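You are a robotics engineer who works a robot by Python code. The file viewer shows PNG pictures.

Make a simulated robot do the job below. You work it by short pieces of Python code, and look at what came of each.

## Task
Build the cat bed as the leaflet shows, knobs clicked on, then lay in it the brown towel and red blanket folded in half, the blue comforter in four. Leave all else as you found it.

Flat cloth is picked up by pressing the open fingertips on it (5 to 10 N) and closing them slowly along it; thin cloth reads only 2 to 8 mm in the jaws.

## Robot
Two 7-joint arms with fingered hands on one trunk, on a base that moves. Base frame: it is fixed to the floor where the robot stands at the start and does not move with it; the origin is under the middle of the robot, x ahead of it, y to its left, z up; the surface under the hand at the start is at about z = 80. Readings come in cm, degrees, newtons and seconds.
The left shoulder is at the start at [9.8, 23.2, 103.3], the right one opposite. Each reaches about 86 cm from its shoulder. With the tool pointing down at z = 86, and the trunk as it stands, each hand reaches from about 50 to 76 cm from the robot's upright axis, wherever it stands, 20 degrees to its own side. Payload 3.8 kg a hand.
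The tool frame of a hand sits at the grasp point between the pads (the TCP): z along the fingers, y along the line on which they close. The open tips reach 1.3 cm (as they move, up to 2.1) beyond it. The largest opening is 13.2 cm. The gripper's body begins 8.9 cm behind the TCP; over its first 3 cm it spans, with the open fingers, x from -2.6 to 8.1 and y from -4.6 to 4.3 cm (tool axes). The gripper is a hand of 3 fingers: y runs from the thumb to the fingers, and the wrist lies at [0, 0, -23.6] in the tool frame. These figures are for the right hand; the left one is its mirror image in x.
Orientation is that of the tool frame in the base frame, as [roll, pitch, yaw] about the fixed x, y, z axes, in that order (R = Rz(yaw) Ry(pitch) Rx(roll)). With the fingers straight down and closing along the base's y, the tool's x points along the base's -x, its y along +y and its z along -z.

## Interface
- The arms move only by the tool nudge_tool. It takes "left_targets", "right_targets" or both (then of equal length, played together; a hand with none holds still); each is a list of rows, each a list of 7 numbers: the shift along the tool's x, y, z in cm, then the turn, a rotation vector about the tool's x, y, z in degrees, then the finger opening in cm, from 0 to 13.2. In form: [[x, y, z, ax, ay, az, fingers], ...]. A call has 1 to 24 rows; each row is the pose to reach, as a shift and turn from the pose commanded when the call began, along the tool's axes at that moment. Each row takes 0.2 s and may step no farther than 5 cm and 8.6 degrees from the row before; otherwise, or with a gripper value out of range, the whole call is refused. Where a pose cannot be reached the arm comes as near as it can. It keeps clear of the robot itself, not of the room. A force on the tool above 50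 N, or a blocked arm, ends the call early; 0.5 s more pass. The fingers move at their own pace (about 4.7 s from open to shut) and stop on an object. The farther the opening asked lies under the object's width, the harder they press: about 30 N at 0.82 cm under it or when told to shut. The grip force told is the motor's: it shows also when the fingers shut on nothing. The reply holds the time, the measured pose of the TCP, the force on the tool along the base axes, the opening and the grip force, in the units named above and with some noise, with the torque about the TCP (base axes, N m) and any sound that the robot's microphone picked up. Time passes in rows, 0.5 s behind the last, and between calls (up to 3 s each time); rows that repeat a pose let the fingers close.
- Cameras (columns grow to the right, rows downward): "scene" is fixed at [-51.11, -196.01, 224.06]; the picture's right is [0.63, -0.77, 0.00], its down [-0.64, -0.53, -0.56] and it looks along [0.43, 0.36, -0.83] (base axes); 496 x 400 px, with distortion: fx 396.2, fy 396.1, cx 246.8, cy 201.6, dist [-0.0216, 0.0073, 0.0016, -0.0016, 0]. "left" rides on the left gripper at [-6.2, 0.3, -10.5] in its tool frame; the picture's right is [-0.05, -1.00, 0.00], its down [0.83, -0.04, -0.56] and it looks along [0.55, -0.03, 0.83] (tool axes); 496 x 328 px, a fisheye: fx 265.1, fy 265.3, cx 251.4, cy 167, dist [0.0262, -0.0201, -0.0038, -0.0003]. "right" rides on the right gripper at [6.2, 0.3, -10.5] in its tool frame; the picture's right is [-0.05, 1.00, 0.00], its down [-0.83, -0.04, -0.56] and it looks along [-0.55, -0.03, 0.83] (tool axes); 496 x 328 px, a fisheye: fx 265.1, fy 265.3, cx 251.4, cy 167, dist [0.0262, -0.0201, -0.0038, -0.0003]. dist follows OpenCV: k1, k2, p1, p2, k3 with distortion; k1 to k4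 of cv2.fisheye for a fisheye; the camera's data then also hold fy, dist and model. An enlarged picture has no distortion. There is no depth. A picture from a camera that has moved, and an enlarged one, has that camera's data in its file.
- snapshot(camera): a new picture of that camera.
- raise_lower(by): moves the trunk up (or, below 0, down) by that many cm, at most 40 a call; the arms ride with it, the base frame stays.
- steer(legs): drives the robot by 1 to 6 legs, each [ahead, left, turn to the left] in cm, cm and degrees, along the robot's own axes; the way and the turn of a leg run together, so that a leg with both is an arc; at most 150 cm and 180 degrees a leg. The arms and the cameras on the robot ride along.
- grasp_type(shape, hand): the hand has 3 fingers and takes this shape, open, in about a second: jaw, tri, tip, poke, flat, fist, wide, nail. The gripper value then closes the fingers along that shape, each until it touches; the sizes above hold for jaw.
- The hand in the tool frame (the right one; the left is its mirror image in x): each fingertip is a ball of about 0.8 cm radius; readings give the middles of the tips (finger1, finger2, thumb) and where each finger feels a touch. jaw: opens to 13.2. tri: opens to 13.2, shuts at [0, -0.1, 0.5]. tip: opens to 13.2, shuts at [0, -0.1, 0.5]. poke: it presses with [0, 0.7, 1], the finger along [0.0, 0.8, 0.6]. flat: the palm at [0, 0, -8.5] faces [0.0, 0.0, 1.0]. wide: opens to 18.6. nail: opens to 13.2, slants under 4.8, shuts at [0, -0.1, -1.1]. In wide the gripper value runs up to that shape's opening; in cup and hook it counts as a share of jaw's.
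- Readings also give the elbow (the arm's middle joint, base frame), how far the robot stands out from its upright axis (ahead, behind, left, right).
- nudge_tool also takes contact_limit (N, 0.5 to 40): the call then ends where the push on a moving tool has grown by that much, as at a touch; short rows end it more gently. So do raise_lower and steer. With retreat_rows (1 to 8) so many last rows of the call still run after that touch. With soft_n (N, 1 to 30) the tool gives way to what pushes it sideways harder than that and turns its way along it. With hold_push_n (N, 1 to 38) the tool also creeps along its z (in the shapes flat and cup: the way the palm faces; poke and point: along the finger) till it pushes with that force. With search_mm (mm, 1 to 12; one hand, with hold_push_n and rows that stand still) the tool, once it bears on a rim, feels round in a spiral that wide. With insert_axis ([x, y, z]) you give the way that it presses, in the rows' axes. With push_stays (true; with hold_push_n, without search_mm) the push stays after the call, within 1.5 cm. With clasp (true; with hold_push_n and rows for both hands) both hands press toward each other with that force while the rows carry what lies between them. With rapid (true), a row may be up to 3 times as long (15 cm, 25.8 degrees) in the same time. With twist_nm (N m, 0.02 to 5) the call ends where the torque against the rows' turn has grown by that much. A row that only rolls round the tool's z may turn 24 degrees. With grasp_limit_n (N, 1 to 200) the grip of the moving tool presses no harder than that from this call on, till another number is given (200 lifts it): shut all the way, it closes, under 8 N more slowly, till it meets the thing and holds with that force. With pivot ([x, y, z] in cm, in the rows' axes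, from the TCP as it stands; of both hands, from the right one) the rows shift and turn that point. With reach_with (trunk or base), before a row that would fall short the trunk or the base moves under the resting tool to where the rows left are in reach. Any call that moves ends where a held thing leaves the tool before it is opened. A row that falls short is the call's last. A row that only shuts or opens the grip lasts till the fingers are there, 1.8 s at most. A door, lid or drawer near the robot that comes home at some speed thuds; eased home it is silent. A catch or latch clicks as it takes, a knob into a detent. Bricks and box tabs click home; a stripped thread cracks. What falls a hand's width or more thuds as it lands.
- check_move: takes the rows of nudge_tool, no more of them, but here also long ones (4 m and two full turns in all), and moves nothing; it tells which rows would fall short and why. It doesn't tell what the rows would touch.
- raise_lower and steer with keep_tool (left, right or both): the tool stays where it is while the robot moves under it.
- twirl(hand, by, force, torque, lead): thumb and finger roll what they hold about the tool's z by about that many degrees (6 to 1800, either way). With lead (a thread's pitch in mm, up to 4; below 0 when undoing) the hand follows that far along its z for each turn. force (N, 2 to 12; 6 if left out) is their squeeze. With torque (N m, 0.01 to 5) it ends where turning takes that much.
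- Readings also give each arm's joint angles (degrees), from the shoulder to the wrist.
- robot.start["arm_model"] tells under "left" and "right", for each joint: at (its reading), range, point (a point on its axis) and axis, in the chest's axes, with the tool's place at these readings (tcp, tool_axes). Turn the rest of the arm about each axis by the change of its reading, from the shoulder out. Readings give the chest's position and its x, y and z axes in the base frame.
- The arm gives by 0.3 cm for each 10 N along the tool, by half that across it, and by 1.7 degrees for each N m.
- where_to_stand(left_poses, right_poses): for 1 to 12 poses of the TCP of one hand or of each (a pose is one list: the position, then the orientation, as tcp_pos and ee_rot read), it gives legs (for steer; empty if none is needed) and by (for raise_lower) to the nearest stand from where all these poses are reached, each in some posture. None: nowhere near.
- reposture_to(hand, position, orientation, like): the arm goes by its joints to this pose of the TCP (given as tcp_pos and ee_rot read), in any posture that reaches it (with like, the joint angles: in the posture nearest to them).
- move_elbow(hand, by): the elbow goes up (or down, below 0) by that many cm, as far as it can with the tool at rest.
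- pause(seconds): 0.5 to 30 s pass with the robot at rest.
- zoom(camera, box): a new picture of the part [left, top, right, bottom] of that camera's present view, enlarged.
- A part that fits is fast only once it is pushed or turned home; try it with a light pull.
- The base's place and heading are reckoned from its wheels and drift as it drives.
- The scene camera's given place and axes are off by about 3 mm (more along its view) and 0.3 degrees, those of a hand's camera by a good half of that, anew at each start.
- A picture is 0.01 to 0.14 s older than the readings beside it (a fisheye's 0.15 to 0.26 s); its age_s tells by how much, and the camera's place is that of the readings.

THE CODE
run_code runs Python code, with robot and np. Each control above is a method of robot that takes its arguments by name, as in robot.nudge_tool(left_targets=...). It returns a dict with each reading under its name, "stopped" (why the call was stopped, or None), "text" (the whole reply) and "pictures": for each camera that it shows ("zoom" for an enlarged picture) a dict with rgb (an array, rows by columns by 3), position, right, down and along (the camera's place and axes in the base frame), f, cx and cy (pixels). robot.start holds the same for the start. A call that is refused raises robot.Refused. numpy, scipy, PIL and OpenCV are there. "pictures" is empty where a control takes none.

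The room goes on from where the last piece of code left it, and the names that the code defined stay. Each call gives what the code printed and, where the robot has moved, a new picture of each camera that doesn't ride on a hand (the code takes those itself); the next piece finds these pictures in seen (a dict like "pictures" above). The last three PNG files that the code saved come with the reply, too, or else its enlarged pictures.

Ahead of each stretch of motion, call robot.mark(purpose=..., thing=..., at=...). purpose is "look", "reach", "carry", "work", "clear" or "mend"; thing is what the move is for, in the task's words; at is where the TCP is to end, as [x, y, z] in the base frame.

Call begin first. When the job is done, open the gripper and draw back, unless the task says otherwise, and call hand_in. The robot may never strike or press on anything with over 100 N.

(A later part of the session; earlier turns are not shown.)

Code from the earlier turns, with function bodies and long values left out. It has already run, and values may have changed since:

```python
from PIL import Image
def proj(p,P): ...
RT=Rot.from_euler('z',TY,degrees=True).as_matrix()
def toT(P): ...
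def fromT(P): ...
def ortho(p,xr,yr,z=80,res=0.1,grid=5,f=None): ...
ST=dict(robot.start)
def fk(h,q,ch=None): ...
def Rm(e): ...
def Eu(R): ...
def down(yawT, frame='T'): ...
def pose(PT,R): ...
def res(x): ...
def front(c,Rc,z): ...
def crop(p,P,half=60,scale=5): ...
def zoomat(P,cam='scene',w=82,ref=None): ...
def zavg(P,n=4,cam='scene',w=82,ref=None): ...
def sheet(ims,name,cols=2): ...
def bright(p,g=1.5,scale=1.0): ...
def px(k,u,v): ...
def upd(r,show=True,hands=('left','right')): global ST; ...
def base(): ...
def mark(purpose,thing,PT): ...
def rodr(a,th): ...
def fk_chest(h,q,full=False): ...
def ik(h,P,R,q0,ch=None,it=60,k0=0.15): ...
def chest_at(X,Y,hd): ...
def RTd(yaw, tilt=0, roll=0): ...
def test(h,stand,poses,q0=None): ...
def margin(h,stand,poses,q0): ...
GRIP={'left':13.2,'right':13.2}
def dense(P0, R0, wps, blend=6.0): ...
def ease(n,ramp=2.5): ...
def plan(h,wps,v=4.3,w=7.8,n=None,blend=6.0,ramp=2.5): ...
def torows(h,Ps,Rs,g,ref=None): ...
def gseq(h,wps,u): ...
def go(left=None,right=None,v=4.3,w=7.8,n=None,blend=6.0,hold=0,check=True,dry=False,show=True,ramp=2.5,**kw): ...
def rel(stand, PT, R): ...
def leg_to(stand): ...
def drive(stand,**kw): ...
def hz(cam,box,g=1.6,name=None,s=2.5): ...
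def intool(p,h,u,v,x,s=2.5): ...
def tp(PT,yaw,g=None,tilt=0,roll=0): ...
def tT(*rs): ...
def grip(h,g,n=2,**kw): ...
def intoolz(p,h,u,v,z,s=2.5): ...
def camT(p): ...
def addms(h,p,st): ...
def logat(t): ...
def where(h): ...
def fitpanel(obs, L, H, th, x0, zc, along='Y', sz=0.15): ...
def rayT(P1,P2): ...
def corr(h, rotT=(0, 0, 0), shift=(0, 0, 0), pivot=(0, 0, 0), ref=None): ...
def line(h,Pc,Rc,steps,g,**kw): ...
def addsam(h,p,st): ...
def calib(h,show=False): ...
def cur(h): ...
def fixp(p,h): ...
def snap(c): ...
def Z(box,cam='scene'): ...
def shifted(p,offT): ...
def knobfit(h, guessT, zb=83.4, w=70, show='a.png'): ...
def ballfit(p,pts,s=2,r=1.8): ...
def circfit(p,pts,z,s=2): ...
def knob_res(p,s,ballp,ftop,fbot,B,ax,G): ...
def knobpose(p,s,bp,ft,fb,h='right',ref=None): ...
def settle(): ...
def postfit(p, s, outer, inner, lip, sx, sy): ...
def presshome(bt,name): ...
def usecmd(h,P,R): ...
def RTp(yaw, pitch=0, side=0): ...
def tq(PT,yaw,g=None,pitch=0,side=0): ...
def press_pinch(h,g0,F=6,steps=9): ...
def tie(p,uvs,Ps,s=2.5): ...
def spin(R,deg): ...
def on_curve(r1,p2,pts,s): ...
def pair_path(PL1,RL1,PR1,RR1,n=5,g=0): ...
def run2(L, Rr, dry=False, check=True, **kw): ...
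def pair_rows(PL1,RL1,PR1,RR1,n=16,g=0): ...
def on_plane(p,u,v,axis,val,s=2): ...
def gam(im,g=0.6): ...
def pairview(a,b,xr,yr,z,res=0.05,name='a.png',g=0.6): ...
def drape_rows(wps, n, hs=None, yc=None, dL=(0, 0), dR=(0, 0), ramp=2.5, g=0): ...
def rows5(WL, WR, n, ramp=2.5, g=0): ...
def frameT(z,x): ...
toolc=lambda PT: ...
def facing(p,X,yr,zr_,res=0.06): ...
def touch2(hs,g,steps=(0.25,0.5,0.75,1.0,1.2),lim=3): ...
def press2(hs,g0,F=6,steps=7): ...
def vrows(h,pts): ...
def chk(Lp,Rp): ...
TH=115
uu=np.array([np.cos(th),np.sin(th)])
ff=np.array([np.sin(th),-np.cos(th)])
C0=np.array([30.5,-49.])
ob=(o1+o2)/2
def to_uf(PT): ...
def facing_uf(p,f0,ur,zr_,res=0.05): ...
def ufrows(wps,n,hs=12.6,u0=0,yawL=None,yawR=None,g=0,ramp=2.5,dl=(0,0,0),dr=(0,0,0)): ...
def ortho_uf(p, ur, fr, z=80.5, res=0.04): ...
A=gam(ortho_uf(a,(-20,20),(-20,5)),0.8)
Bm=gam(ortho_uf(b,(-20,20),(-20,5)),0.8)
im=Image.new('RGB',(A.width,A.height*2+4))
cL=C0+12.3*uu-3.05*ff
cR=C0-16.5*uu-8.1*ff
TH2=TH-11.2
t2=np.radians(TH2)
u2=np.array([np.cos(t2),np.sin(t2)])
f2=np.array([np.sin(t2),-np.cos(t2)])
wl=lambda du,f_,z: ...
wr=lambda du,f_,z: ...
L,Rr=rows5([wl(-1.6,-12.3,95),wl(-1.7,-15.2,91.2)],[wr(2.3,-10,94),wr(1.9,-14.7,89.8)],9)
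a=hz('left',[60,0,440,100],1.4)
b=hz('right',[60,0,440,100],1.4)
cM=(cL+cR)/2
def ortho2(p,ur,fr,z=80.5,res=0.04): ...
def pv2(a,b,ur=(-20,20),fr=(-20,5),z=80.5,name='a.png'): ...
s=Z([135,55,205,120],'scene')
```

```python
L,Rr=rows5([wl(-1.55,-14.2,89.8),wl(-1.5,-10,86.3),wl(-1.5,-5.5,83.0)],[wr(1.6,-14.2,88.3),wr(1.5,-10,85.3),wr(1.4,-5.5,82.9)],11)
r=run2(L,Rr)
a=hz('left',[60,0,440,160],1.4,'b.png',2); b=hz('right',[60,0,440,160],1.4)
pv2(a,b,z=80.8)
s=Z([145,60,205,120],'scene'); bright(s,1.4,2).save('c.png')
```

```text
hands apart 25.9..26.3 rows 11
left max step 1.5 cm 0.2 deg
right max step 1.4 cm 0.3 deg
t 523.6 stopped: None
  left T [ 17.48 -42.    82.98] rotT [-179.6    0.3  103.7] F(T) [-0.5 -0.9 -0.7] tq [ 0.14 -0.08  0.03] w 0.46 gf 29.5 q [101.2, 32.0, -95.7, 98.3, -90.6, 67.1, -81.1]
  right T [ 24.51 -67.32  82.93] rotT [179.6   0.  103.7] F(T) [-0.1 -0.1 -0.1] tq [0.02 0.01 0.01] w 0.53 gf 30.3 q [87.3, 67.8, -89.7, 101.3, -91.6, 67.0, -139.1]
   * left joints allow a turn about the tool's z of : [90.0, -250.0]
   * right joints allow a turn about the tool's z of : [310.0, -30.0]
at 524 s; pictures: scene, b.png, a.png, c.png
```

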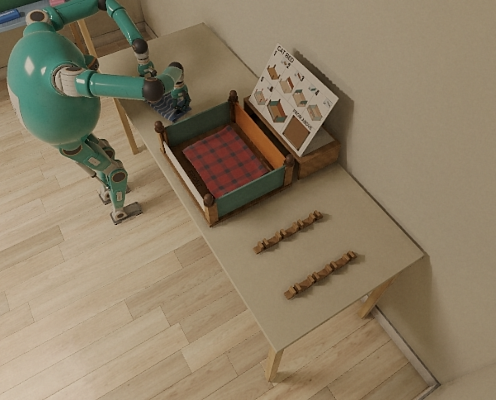

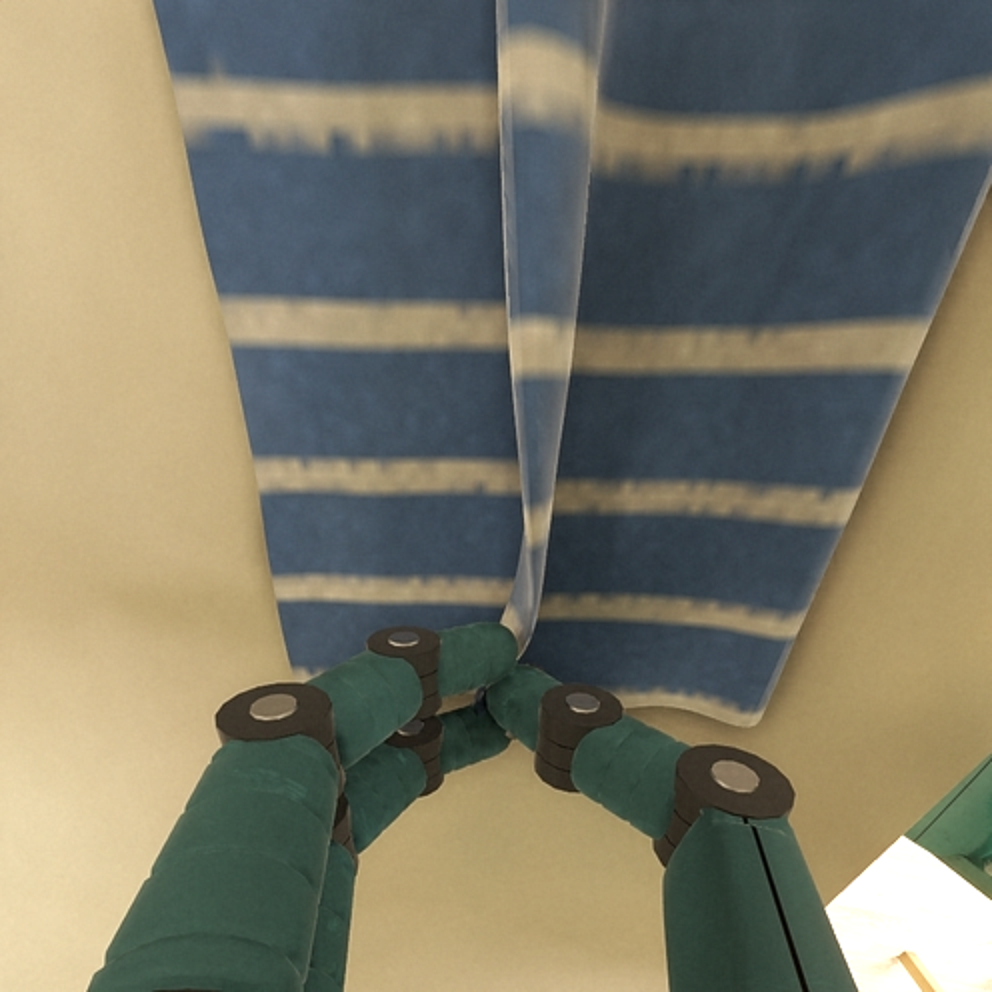

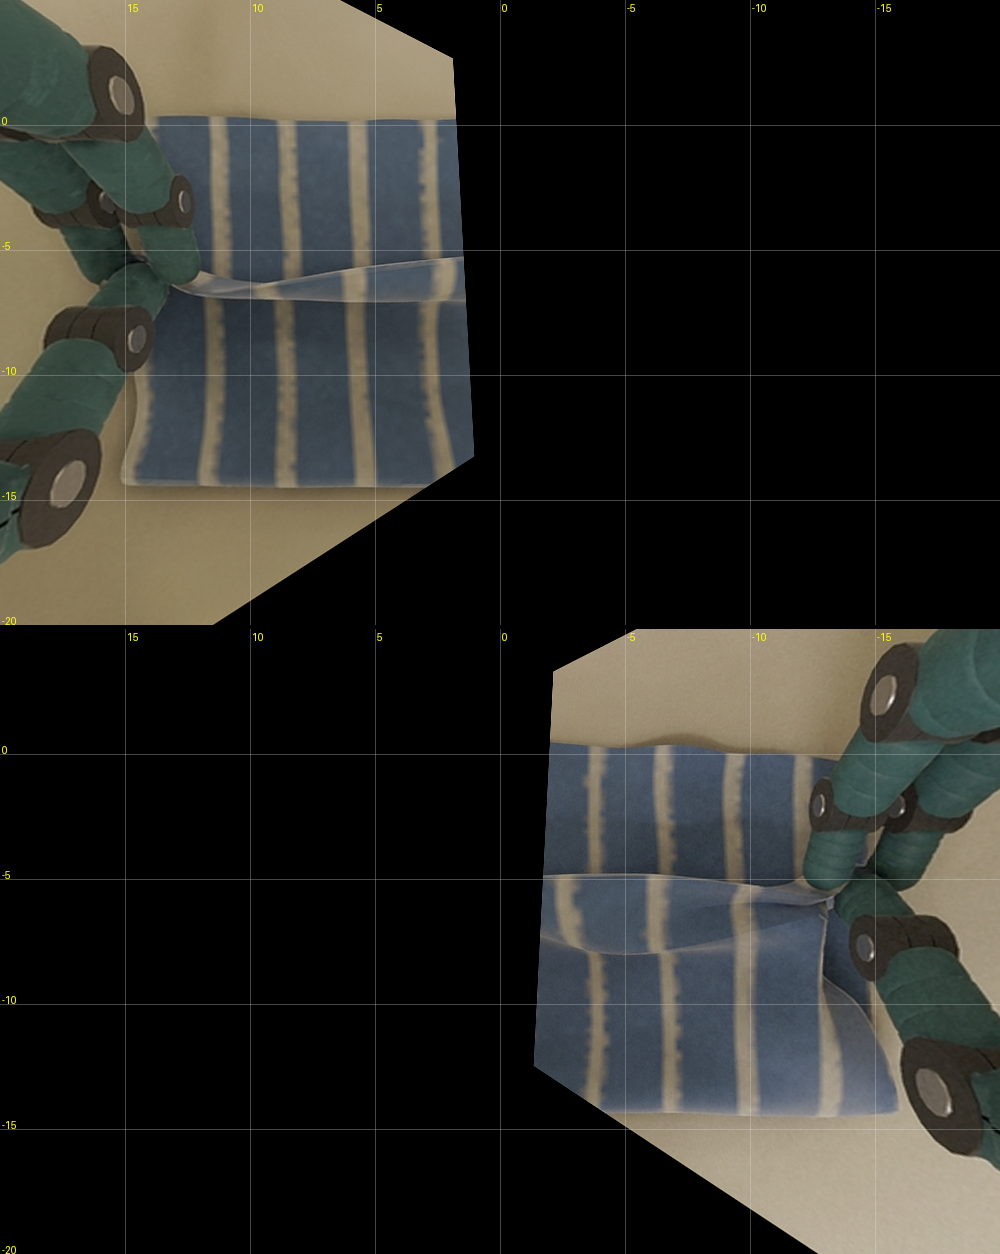

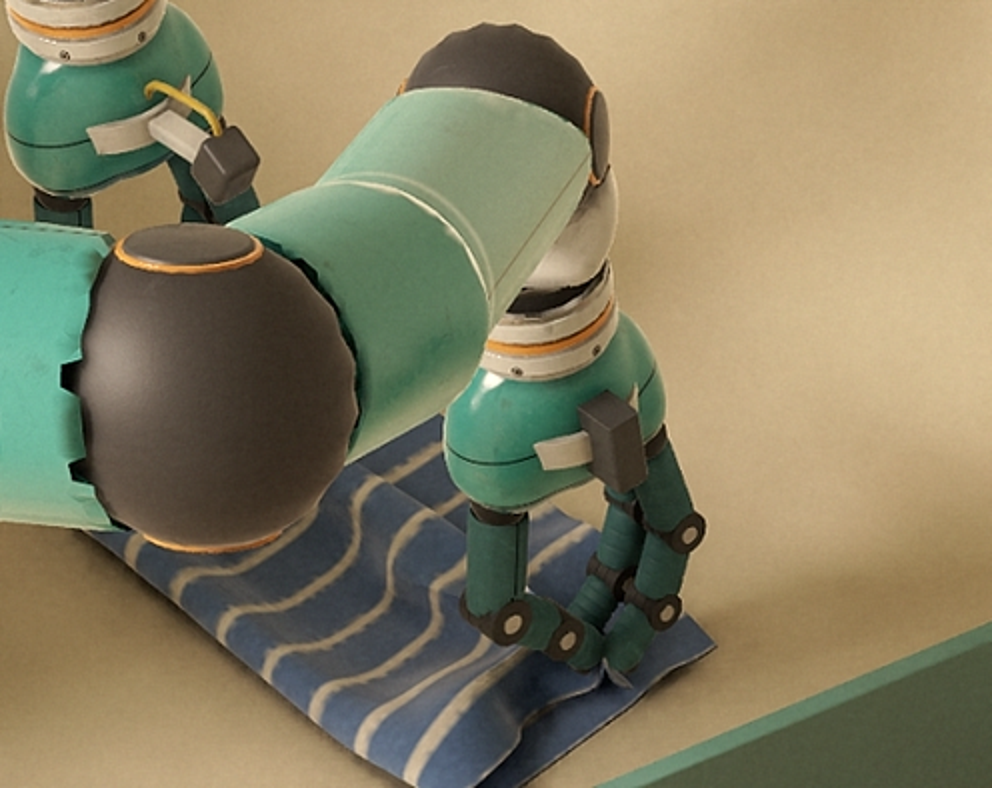

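```python
L,Rr=rows5([wl(-1.5,-4.6,84.0),wl(-1.5,-2.9,83.8),wl(-1.5,-3.2,82.7),wl(-1.5,-3.8,82.1)],[wr(1.4,-4.6,84.0),wr(1.4,-2.9,83.8),wr(1.4,-3.2,82.6),wr(1.4,-3.8,82.0)],9)
r=run2(L,Rr)
mark('clear','blue comforter',wl(-1.5,-3.8,90)[:3])
r=grip(['left','right'],3.6,1)
a=hz('left',[60,0,440,160],1.4,'b.png',2); b=hz('right',[60,0,440,160],1.4)
pv2(a,b,z=80.8)
s=Z([145,60,205,120],'scene'); bright(s,1.4,2).save('c.png')
```

```text
hands apart 26.3..26.3 rows 9
left max step 0.9 cm 0.4 deg
right max step 0.9 cm 0.2 deg
t 529.4 stopped: None
  left T [ 19.31 -41.62  82.32] rotT [179.9   0.1 103.8] F(T) [ 0.1 -2.3  3.3] tq [ 0.12 -0.06  0.01] w 0.43 gf 29.5 q [101.2, 31.3, -96.8, 94.4, -89.9, 66.3, -84.4]
  right T [ 26.07 -66.96  81.97] rotT [-179.8    0.   103.6] F(T) [ 0.  -0.1 -0.1] tq [0.03 0.02 0.  ] w 0.53 gf 30.1 q [86.7, 64.7, -89.3, 96.1, -90.7, 67.5, -141.5]
   * left joints allow a turn about the tool's z of : [80.0, -250.0]
   * right joints allow a turn about the tool's z of : [310.0, -30.0]
t 530.7 stopped: None
  left T [ 19.24 -41.49  82.06] rotT [-180.    -0.1  103.8] F(T) [-0.5 -0.8 -0.4] tq [ 0.13 -0.08  0.  ] w 3.72 gf 0.1 q [101.0, 31.3, -97.0, 94.4, -90.0, 66.2, -84.4]
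  right T [ 26.11 -66.98  82.  ] rotT [-179.8    0.   103.6] F(T) [-0.2 -0.3 -0.1] tq [ 0.05 -0.02  0.01] w 3.62 gf 0.0 q [86.7, 64.7, -89.2, 96.1, -90.7, 67.5, -141.5]
   * left_mean force : [-0.75, -0.99, -0.1]
   * right_mean force : [-0.1, -0.06, -0.04]
   * left joints allow a turn about the tool's z of : [80.0, -250.0]
   * right joints allow a turn about the tool's z of : [310.0, -30.0]
  tips [[-1.21, 2.61, 0.5], [1.21, 2.74, 0.51], [-0.09, -2.67, 0.45]]
  tips [[1.26, 2.6, 0.61], [-1.21, 2.63, 0.49], [0.04, -2.74, 0.39]]
at 531 s; pictures: scene, b.png, a.png, c.png
```

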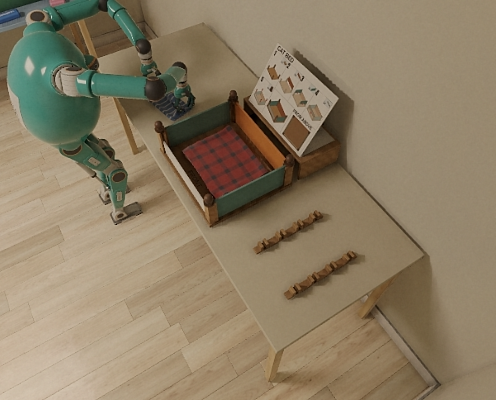

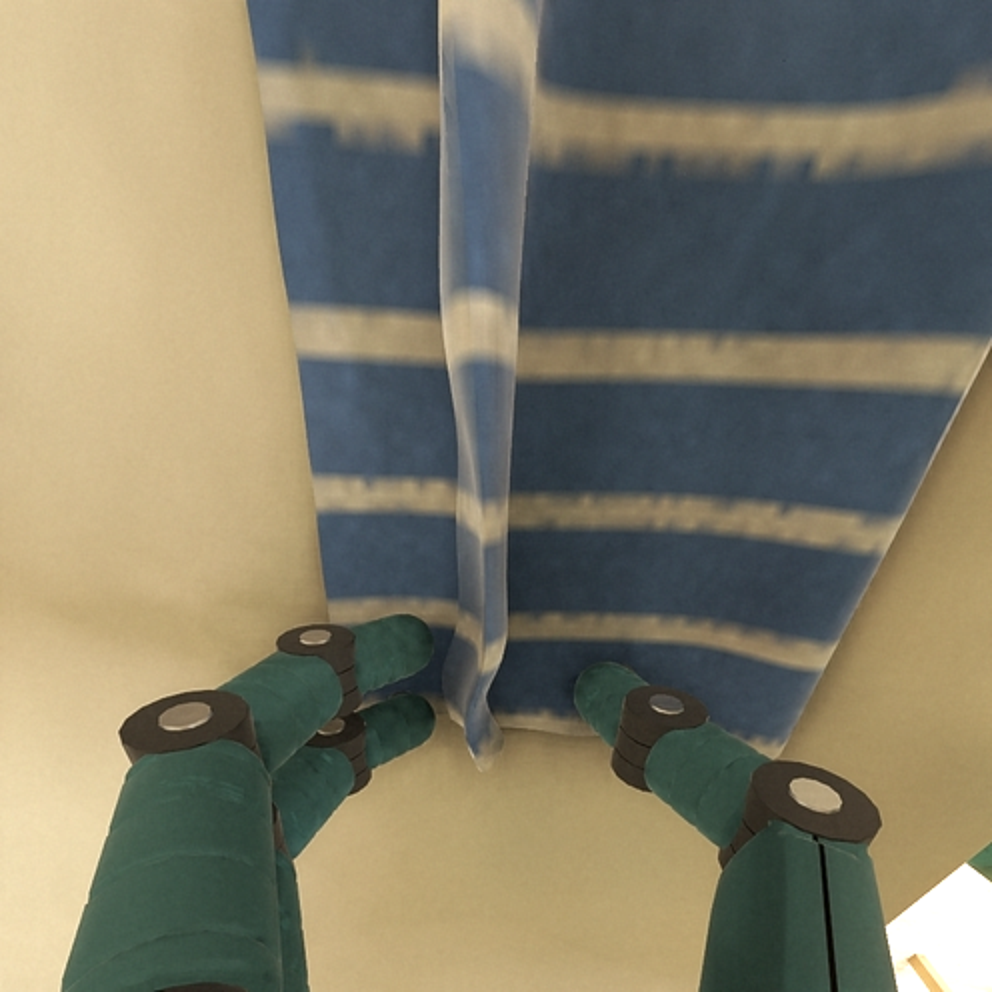

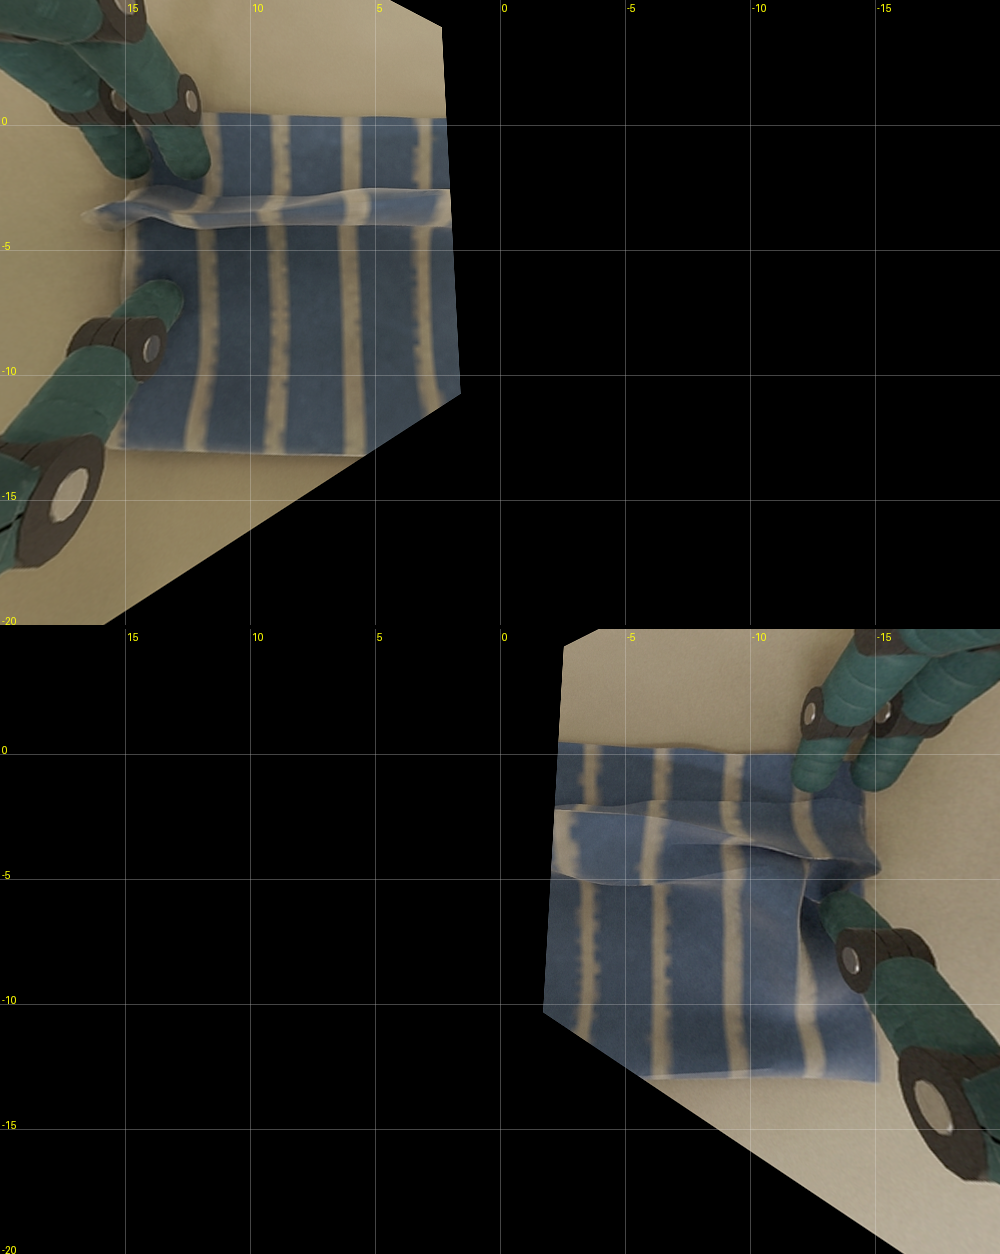

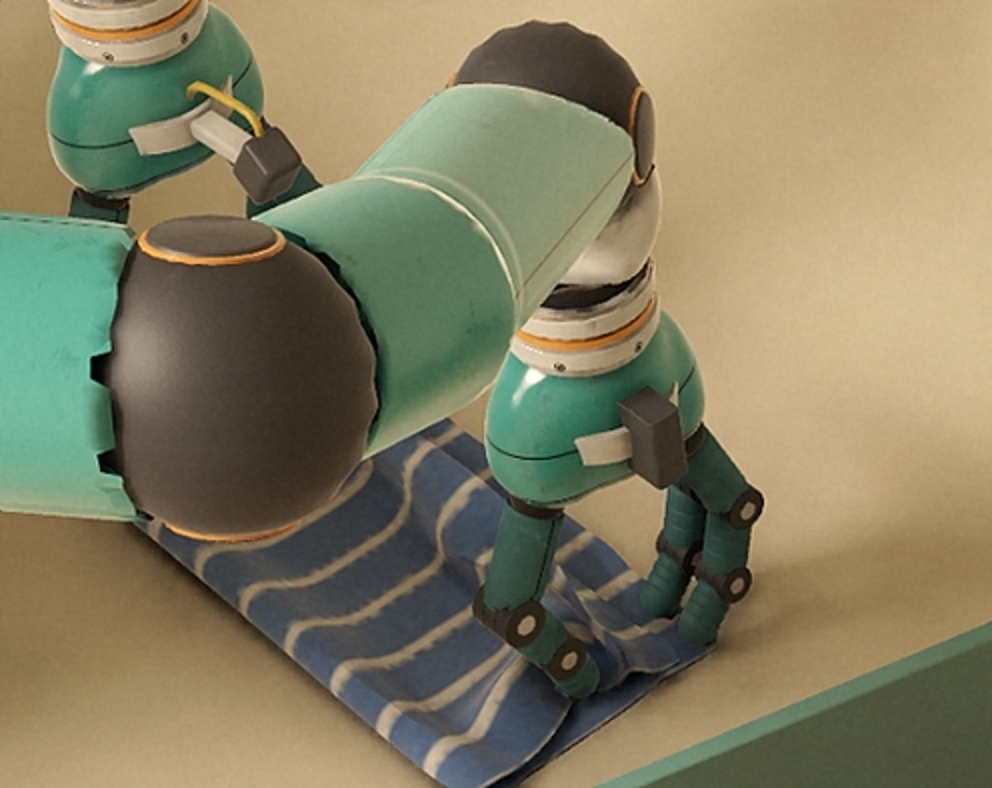

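```python
a=snap('left'); b=snap('right')
from PIL import Image
im=np.hstack([a['rgb'],b['rgb']])
Image.fromarray(im).resize((im.shape[1]*2,im.shape[0]*2),Image.LANCZOS).save('both.png')
```

```text
at 531 s; pictures: both.png
```

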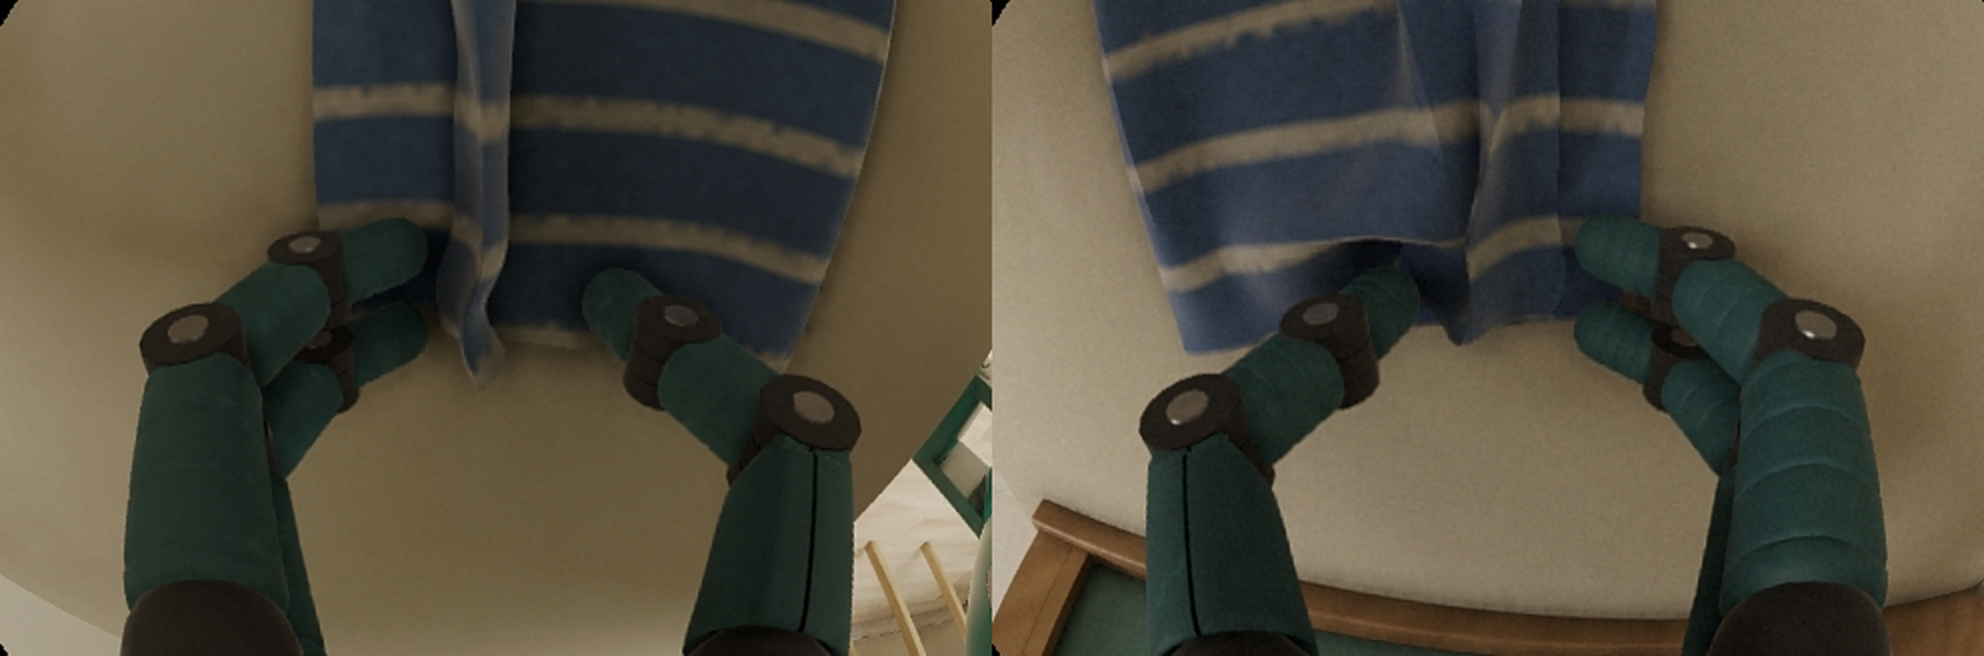

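```python
pl=hz('left',[150,40,330,220],1.8,'l.png',2.0)
pr=hz('right',[130,40,350,220],1.8,'r.png',2.0)
ps=snap('scene')
c=proj(ps,fromT(np.array([*(cM-7*f2),80.5])-np.array([*ob,0]))) if False else None
print(ob)
Image.fromarray(ps['rgb']).resize((992,800),Image.LANCZOS).save('s.png')
```

```text
[-0.3  -2.79]
at 531 s; pictures: l.png, r.png, s.png
```

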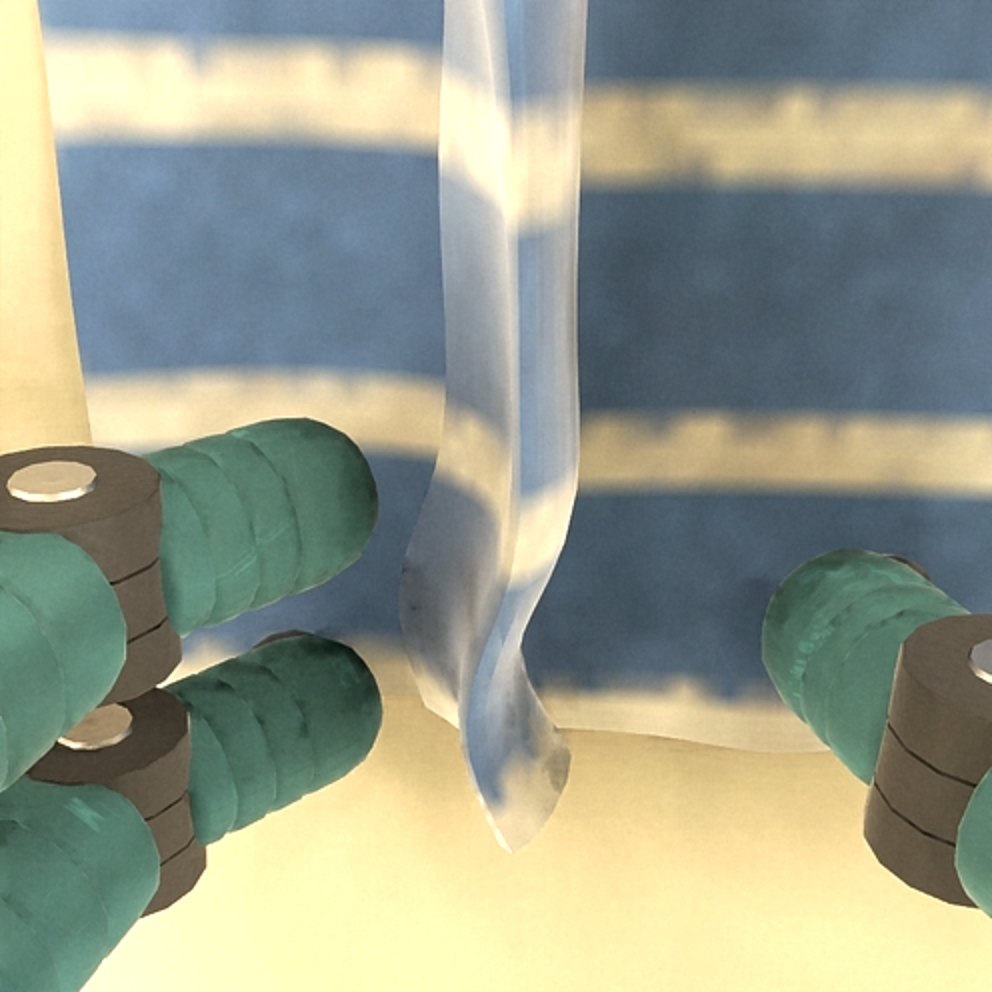

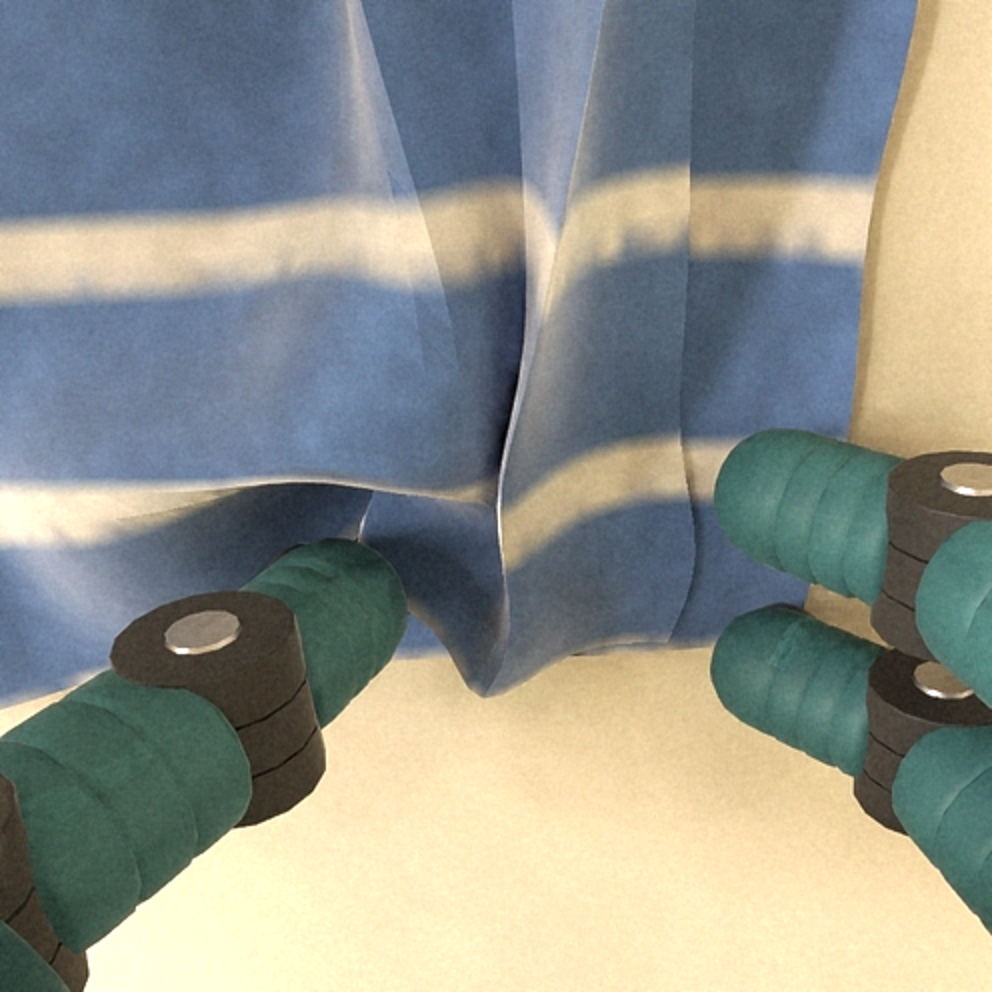

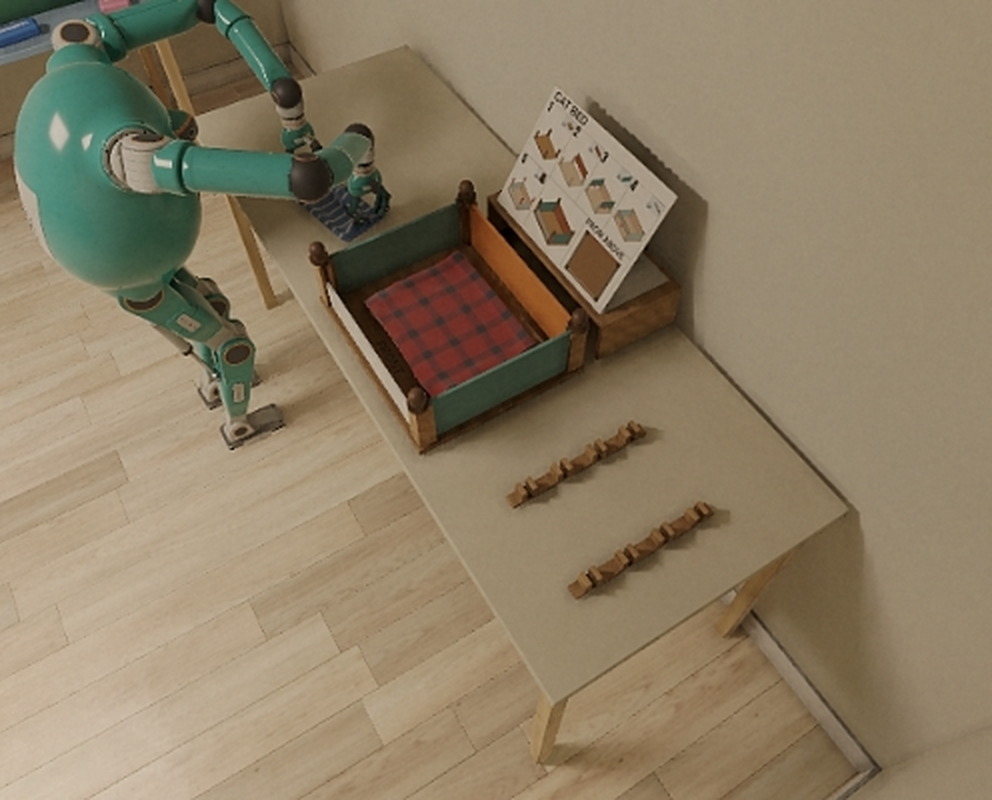

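```python
for h in ('left','right'):
    print(h, ST[h+'_fingertips'], cur(h)[0].round(2), toT(cur(h)[0]).round(2))
print([k for k in ST.keys()])
def uf(P): 
    P=np.array(P,float); d=P[:2]-cM; return np.array([d@u2,d@f2,P[2]]).round(2)
for h in ('left','right'): print(h,uf(toT(cur(h)[0])))
print(ST['text'])
```

```text
left [[-1.21, 2.61, 0.5], [1.21, 2.74, 0.51], [-0.09, -2.67, 0.45]] [ 48.54 -49.72  82.07] [ 19.26 -41.49  82.07]
right [[1.26, 2.6, 0.61], [-1.21, 2.63, 0.49], [0.04, -2.74, 0.39]] [ 46.63 -76.03  82.02] [ 26.1  -66.97  82.02]
['stopped', 'text', 't', 'left_tcp_pos', 'left_ee_rot', 'left_wrist_force', 'left_wrist_torque', 'left_grip_width', 'left_finger_force', 'left_shape', 'left_fingertips', 'left_joint angles', 'left_elbow', 'right_tcp_pos', 'right_ee_rot', 'right_wrist_force', 'right_wrist_torque', 'right_grip_width', 'right_finger_force', 'right_shape', 'right_fingertips', 'right_joint angles', 'right_elbow', 'trunk travel left (down, up)', 'robot x, y, heading', 'stands out', 'chest position', 'chest axes', 'pictures', 'arm_model', "left joints allow a turn about the tool's z of", "right joints allow a turn about the tool's z of", 'left_mean force', 'right_mean force', 'right_touch', 'stopped in row 8 (right hand)', 'stopped in row 24 (right hand)', 'stopped in row 23 (right hand)', 'stopped in row 13 (right hand)', 'stopped in row 11 (right hand)', 'heard', 'stopped in row 14 (right hand)', 'stopped in row 3 (right hand)', 'stopped in row 10 (right hand)', 'stopped in row 5 (right hand)', 'stopped in row 5 (left hand)']
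left [13.11 -4.07 82.07]
right [-13.26  -3.5   82.02]
t: 530.7
left_tcp_pos: [48.52, -49.71, 82.06]
left_ee_rot: [180.0, -0.1, 84.6]
left_wrist_force: [-0.7, -0.6, -0.4]
left_mean force: [-0.75, -0.99, -0.1]
left_wrist_torque: [0.1, -0.12, 0.0]
left_grip_width: 3.72
left_finger_force: 0.1
left_shape: jaw
left_fingertips: [[-1.21, 2.61, 0.5], [1.21, 2.74, 0.51], [-0.09, -2.67, 0.45]]
left_joint angles: [101.0, 31.3, -97.0, 94.4, -90.0, 66.2, -84.4]
left_elbow: [50.79, -22.5, 117.71]
right_tcp_pos: [46.63, -76.04, 82.0]
right_ee_rot: [-179.8, 0.0, 84.4]
right_wrist_force: [-0.3, -0.2, -0.1]
right_mean force: [-0.1, -0.06, -0.04]
right_wrist_torque: [0.04, -0.03, 0.01]
right_grip_width: 3.62
right_finger_force: 0.0
right_shape: jaw
right_fingertips: [[1.26, 2.6, 0.61], [-1.21, 2.63, 0.49], [0.04, -2.74, 0.39]]
right_joint angles: [86.7, 64.7, -89.2, 96.1, -90.7, 67.5, -141.5]
right_elbow: [22.08, -88.5, 117.22]
left joints allow a turn about the tool's z of: [80.0, -250.0]
right joints allow a turn about the tool's z of: [310.0, -30.0]
trunk travel left (down, up): [-46.1, 2.1]
robot x, y, heading: [7.62, -37.24, -17.2]
stands out: [55.0, 28.0, 33.0, 52.0]
chest position: [7.89, -37.05, 116.52]
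chest axes: [[0.9313, -0.2896, -0.2211], [0.2969, 0.9549, 0.0], [0.2111, -0.0656, 0.9753]]
at 531 s; pictures: none, as the robot has not moved
```

```python
def P2(u,f_,z): return np.array([*(cM+u*u2+f_*f2),z])
def frows(u,seq,yaw=None):
    # seq: (finger f, z, opening)
    return [(fromT(P2(u,ff_-(g/2+0.83),z)),RTp(yaw or TH2),g) for ff_,z,g in seq]
sq=[(-1.4,82.5,4.0),(-1.7,82.9,4.5),(-2.3,83.05,5.0),(-3.0,83.0,5.4),(-3.6,82.75,5.4),(-3.9,82.4,5.4),(-3.95,82.15,5.4)]
L=frows(12.9,sq); Rr=frows(-13.0,[(a_+0.6,b_-0.1,c_) for a_,b_,c_ in sq])
mark('mend','blue comforter hem',toT(L[-1][0]))
r=run2(L,Rr)
pl=hz('left',[120,20,360,230],1.6,'l.png',2.0)
pr=hz('right',[130,20,370,230],1.6,'r.png',2.0)
```

```text
hands apart 25.9..25.9 rows 7
left max step 0.9 cm 0.1 deg
right max step 0.9 cm 0.3 deg
t 532.4 stopped: None
  left T [ 16.   -42.48  82.17] rotT [179.9  -0.1 103.8] F(T) [ 0.  -0.4 -0.2] tq [ 0.08 -0.01  0.  ] w 5.4 gf 0.1 q [101.7, 30.7, -97.2, 100.3, -92.2, 66.2, -77.3]
  right T [ 22.76 -67.47  82.05] rotT [-179.8   -0.1  103.6] F(T) [ 0.2 -0.3  0.2] tq [0.04 0.04 0.01] w 5.4 gf 0.0 q [86.8, 69.0, -91.0, 104.6, -92.8, 65.8, -136.9]
   * left joints allow a turn about the tool's z of : [90.0, -250.0]
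   * right joints allow a turn about the tool's z of : [310.0, -30.0]
at 533 s; pictures: scene, l.png, r.png
```

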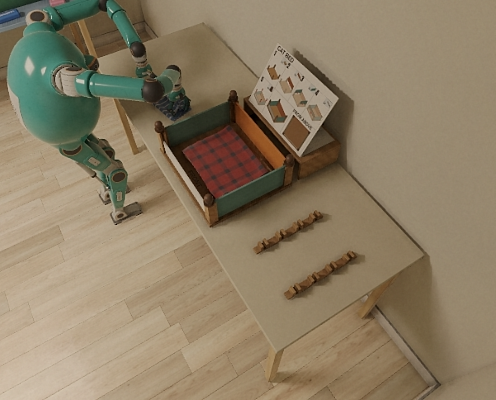

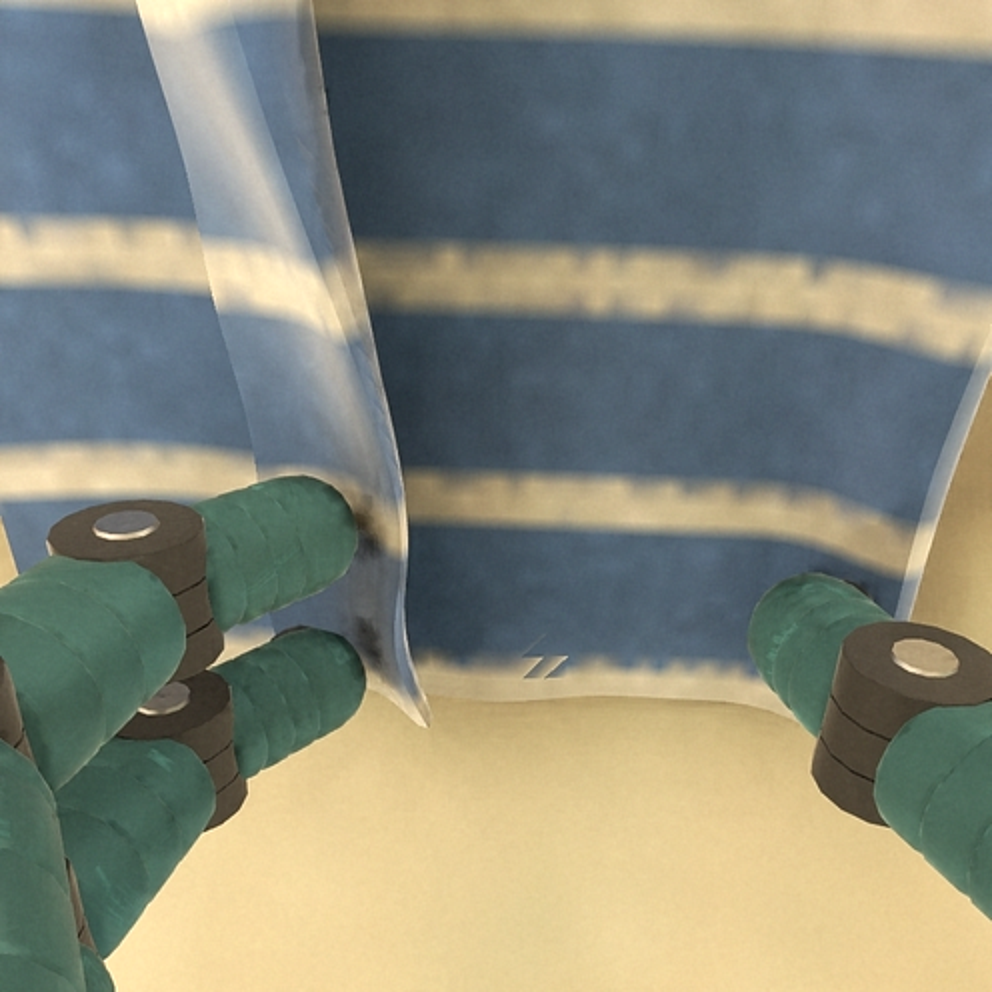

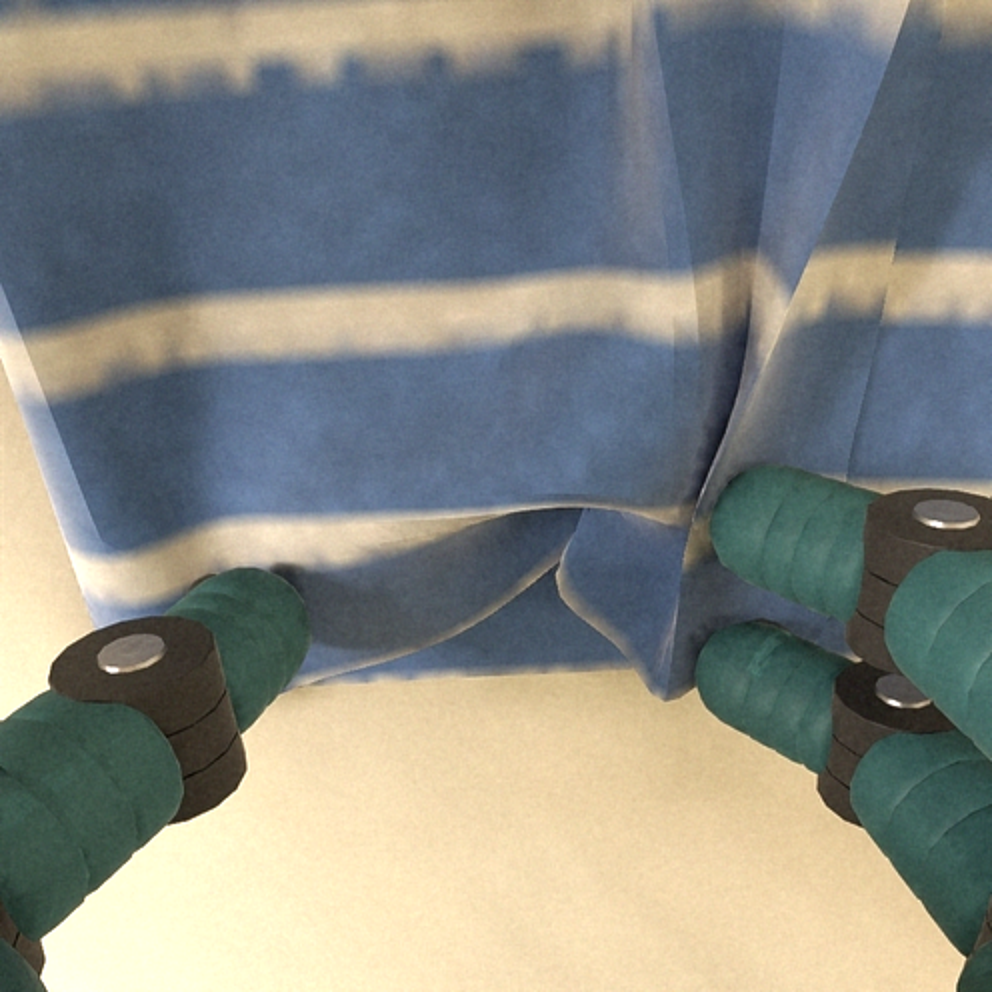

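```python
mark('work','blue comforter hem',P2(12.9,-5.7,81.8))
r=touch2(['left','right'],5.4,steps=(0.15,0.3,0.4,0.5),lim=2.5)
gs=[5.4]*3+list(np.linspace(5.4,8.8,10)[1:])+[8.8]
# tool +y points to the fingers (outward): shift by half the opening so the thumb stays
for h in ('left','right'): print(h,(RT.T@cur(h)[1])[:,1][:2]@f2)
sg={h:np.sign((RT.T@cur(h)[1])[:,1][:2]@f2) for h in ('left','right')}
r=upd(robot.nudge_tool(**{h+'_targets':[[0,float(sg[h]*(g-5.4)/2),0,0,0,0,float(g)] for g in gs] for h in ('left','right')},hold_push_n=3))
for h in ('left','right'): GRIP[h]=8.8; print(ST[h+'_fingertips'], uf(toT(cur(h)[0])))
a=snap('left'); b=snap('right')
im=np.hstack([a['rgb'],b['rgb']])
Image.fromarray(np.clip(im*1.5,0,255).astype(np.uint8)).resize((im.shape[1]*2,im.shape[0]*2),Image.LANCZOS).save('both.png')
pv2(a,b)
```

```text
t 533.7 stopped: stopped in row 3 (left hand): the force on the tool changed by as much as was asked; the commanded pose now lies on the row's line, as far along as the tool got
  left T [ 16.03 -42.5   82.09] rotT [179.9  -0.1 103.8] F(T) [-0.4 -0.8  1.1] tq [ 0.16 -0.09  0.02] w 5.35 gf 0.1 q [101.6, 30.6, -97.3, 100.2, -92.3, 66.2, -77.3]
  right T [ 22.72 -67.47  81.88] rotT [-179.8   -0.1  103.6] F(T) [-0.2 -0.5  1.3] tq [ 0.03 -0.03 -0.01] w 5.4 gf 0.1 q [86.6, 68.9, -91.0, 104.5, -93.0, 65.7, -136.9]
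   * left joints allow a turn about the tool's z of : [90.0, -250.0]
   * right joints allow a turn about the tool's z of : [310.0, -30.0]
   * stopped in row 3 (left hand) : the force on the tool changed by as much as was asked; the commanded pose now lies on the row's line, as far along as the tool got
left 0.9999983455634491
right 0.9999922703344454
t 536.8 stopped: None
  left T [ 17.67 -42.11  81.87] rotT [179.7  -0.1 103.8] F(T) [-1.  -0.9  2.7] tq [ 0.16 -0.2   0.01] w 9.24 gf 10.5 q [101.0, 30.7, -97.1, 97.1, -91.6, 66.2, -80.7]
  right T [ 24.49 -67.02  81.85] rotT [179.8  -0.1 103.7] F(T) [0.9 0.1 3.2] tq [ 0.07 -0.18 -0.01] w 7.85 gf 9.8 q [86.7, 66.7, -90.4, 100.5, -92.1, 66.0, -138.9]
   * left joints allow a turn about the tool's z of : [90.0, -250.0]
   * right joints allow a turn about the tool's z of : [310.0, -30.0]
[[-1.23, 5.6, 0.54], [1.17, 5.4, 0.53], [-0.04, -5.33, 0.44]] [12.88 -5.76 81.86]
[[1.18, 4.39, 0.61], [-1.21, 4.3, 0.47], [-0.04, -3.74, 0.34]] [-12.91  -5.01  81.83]
at 537 s; pictures: scene, both.png, a.png
```

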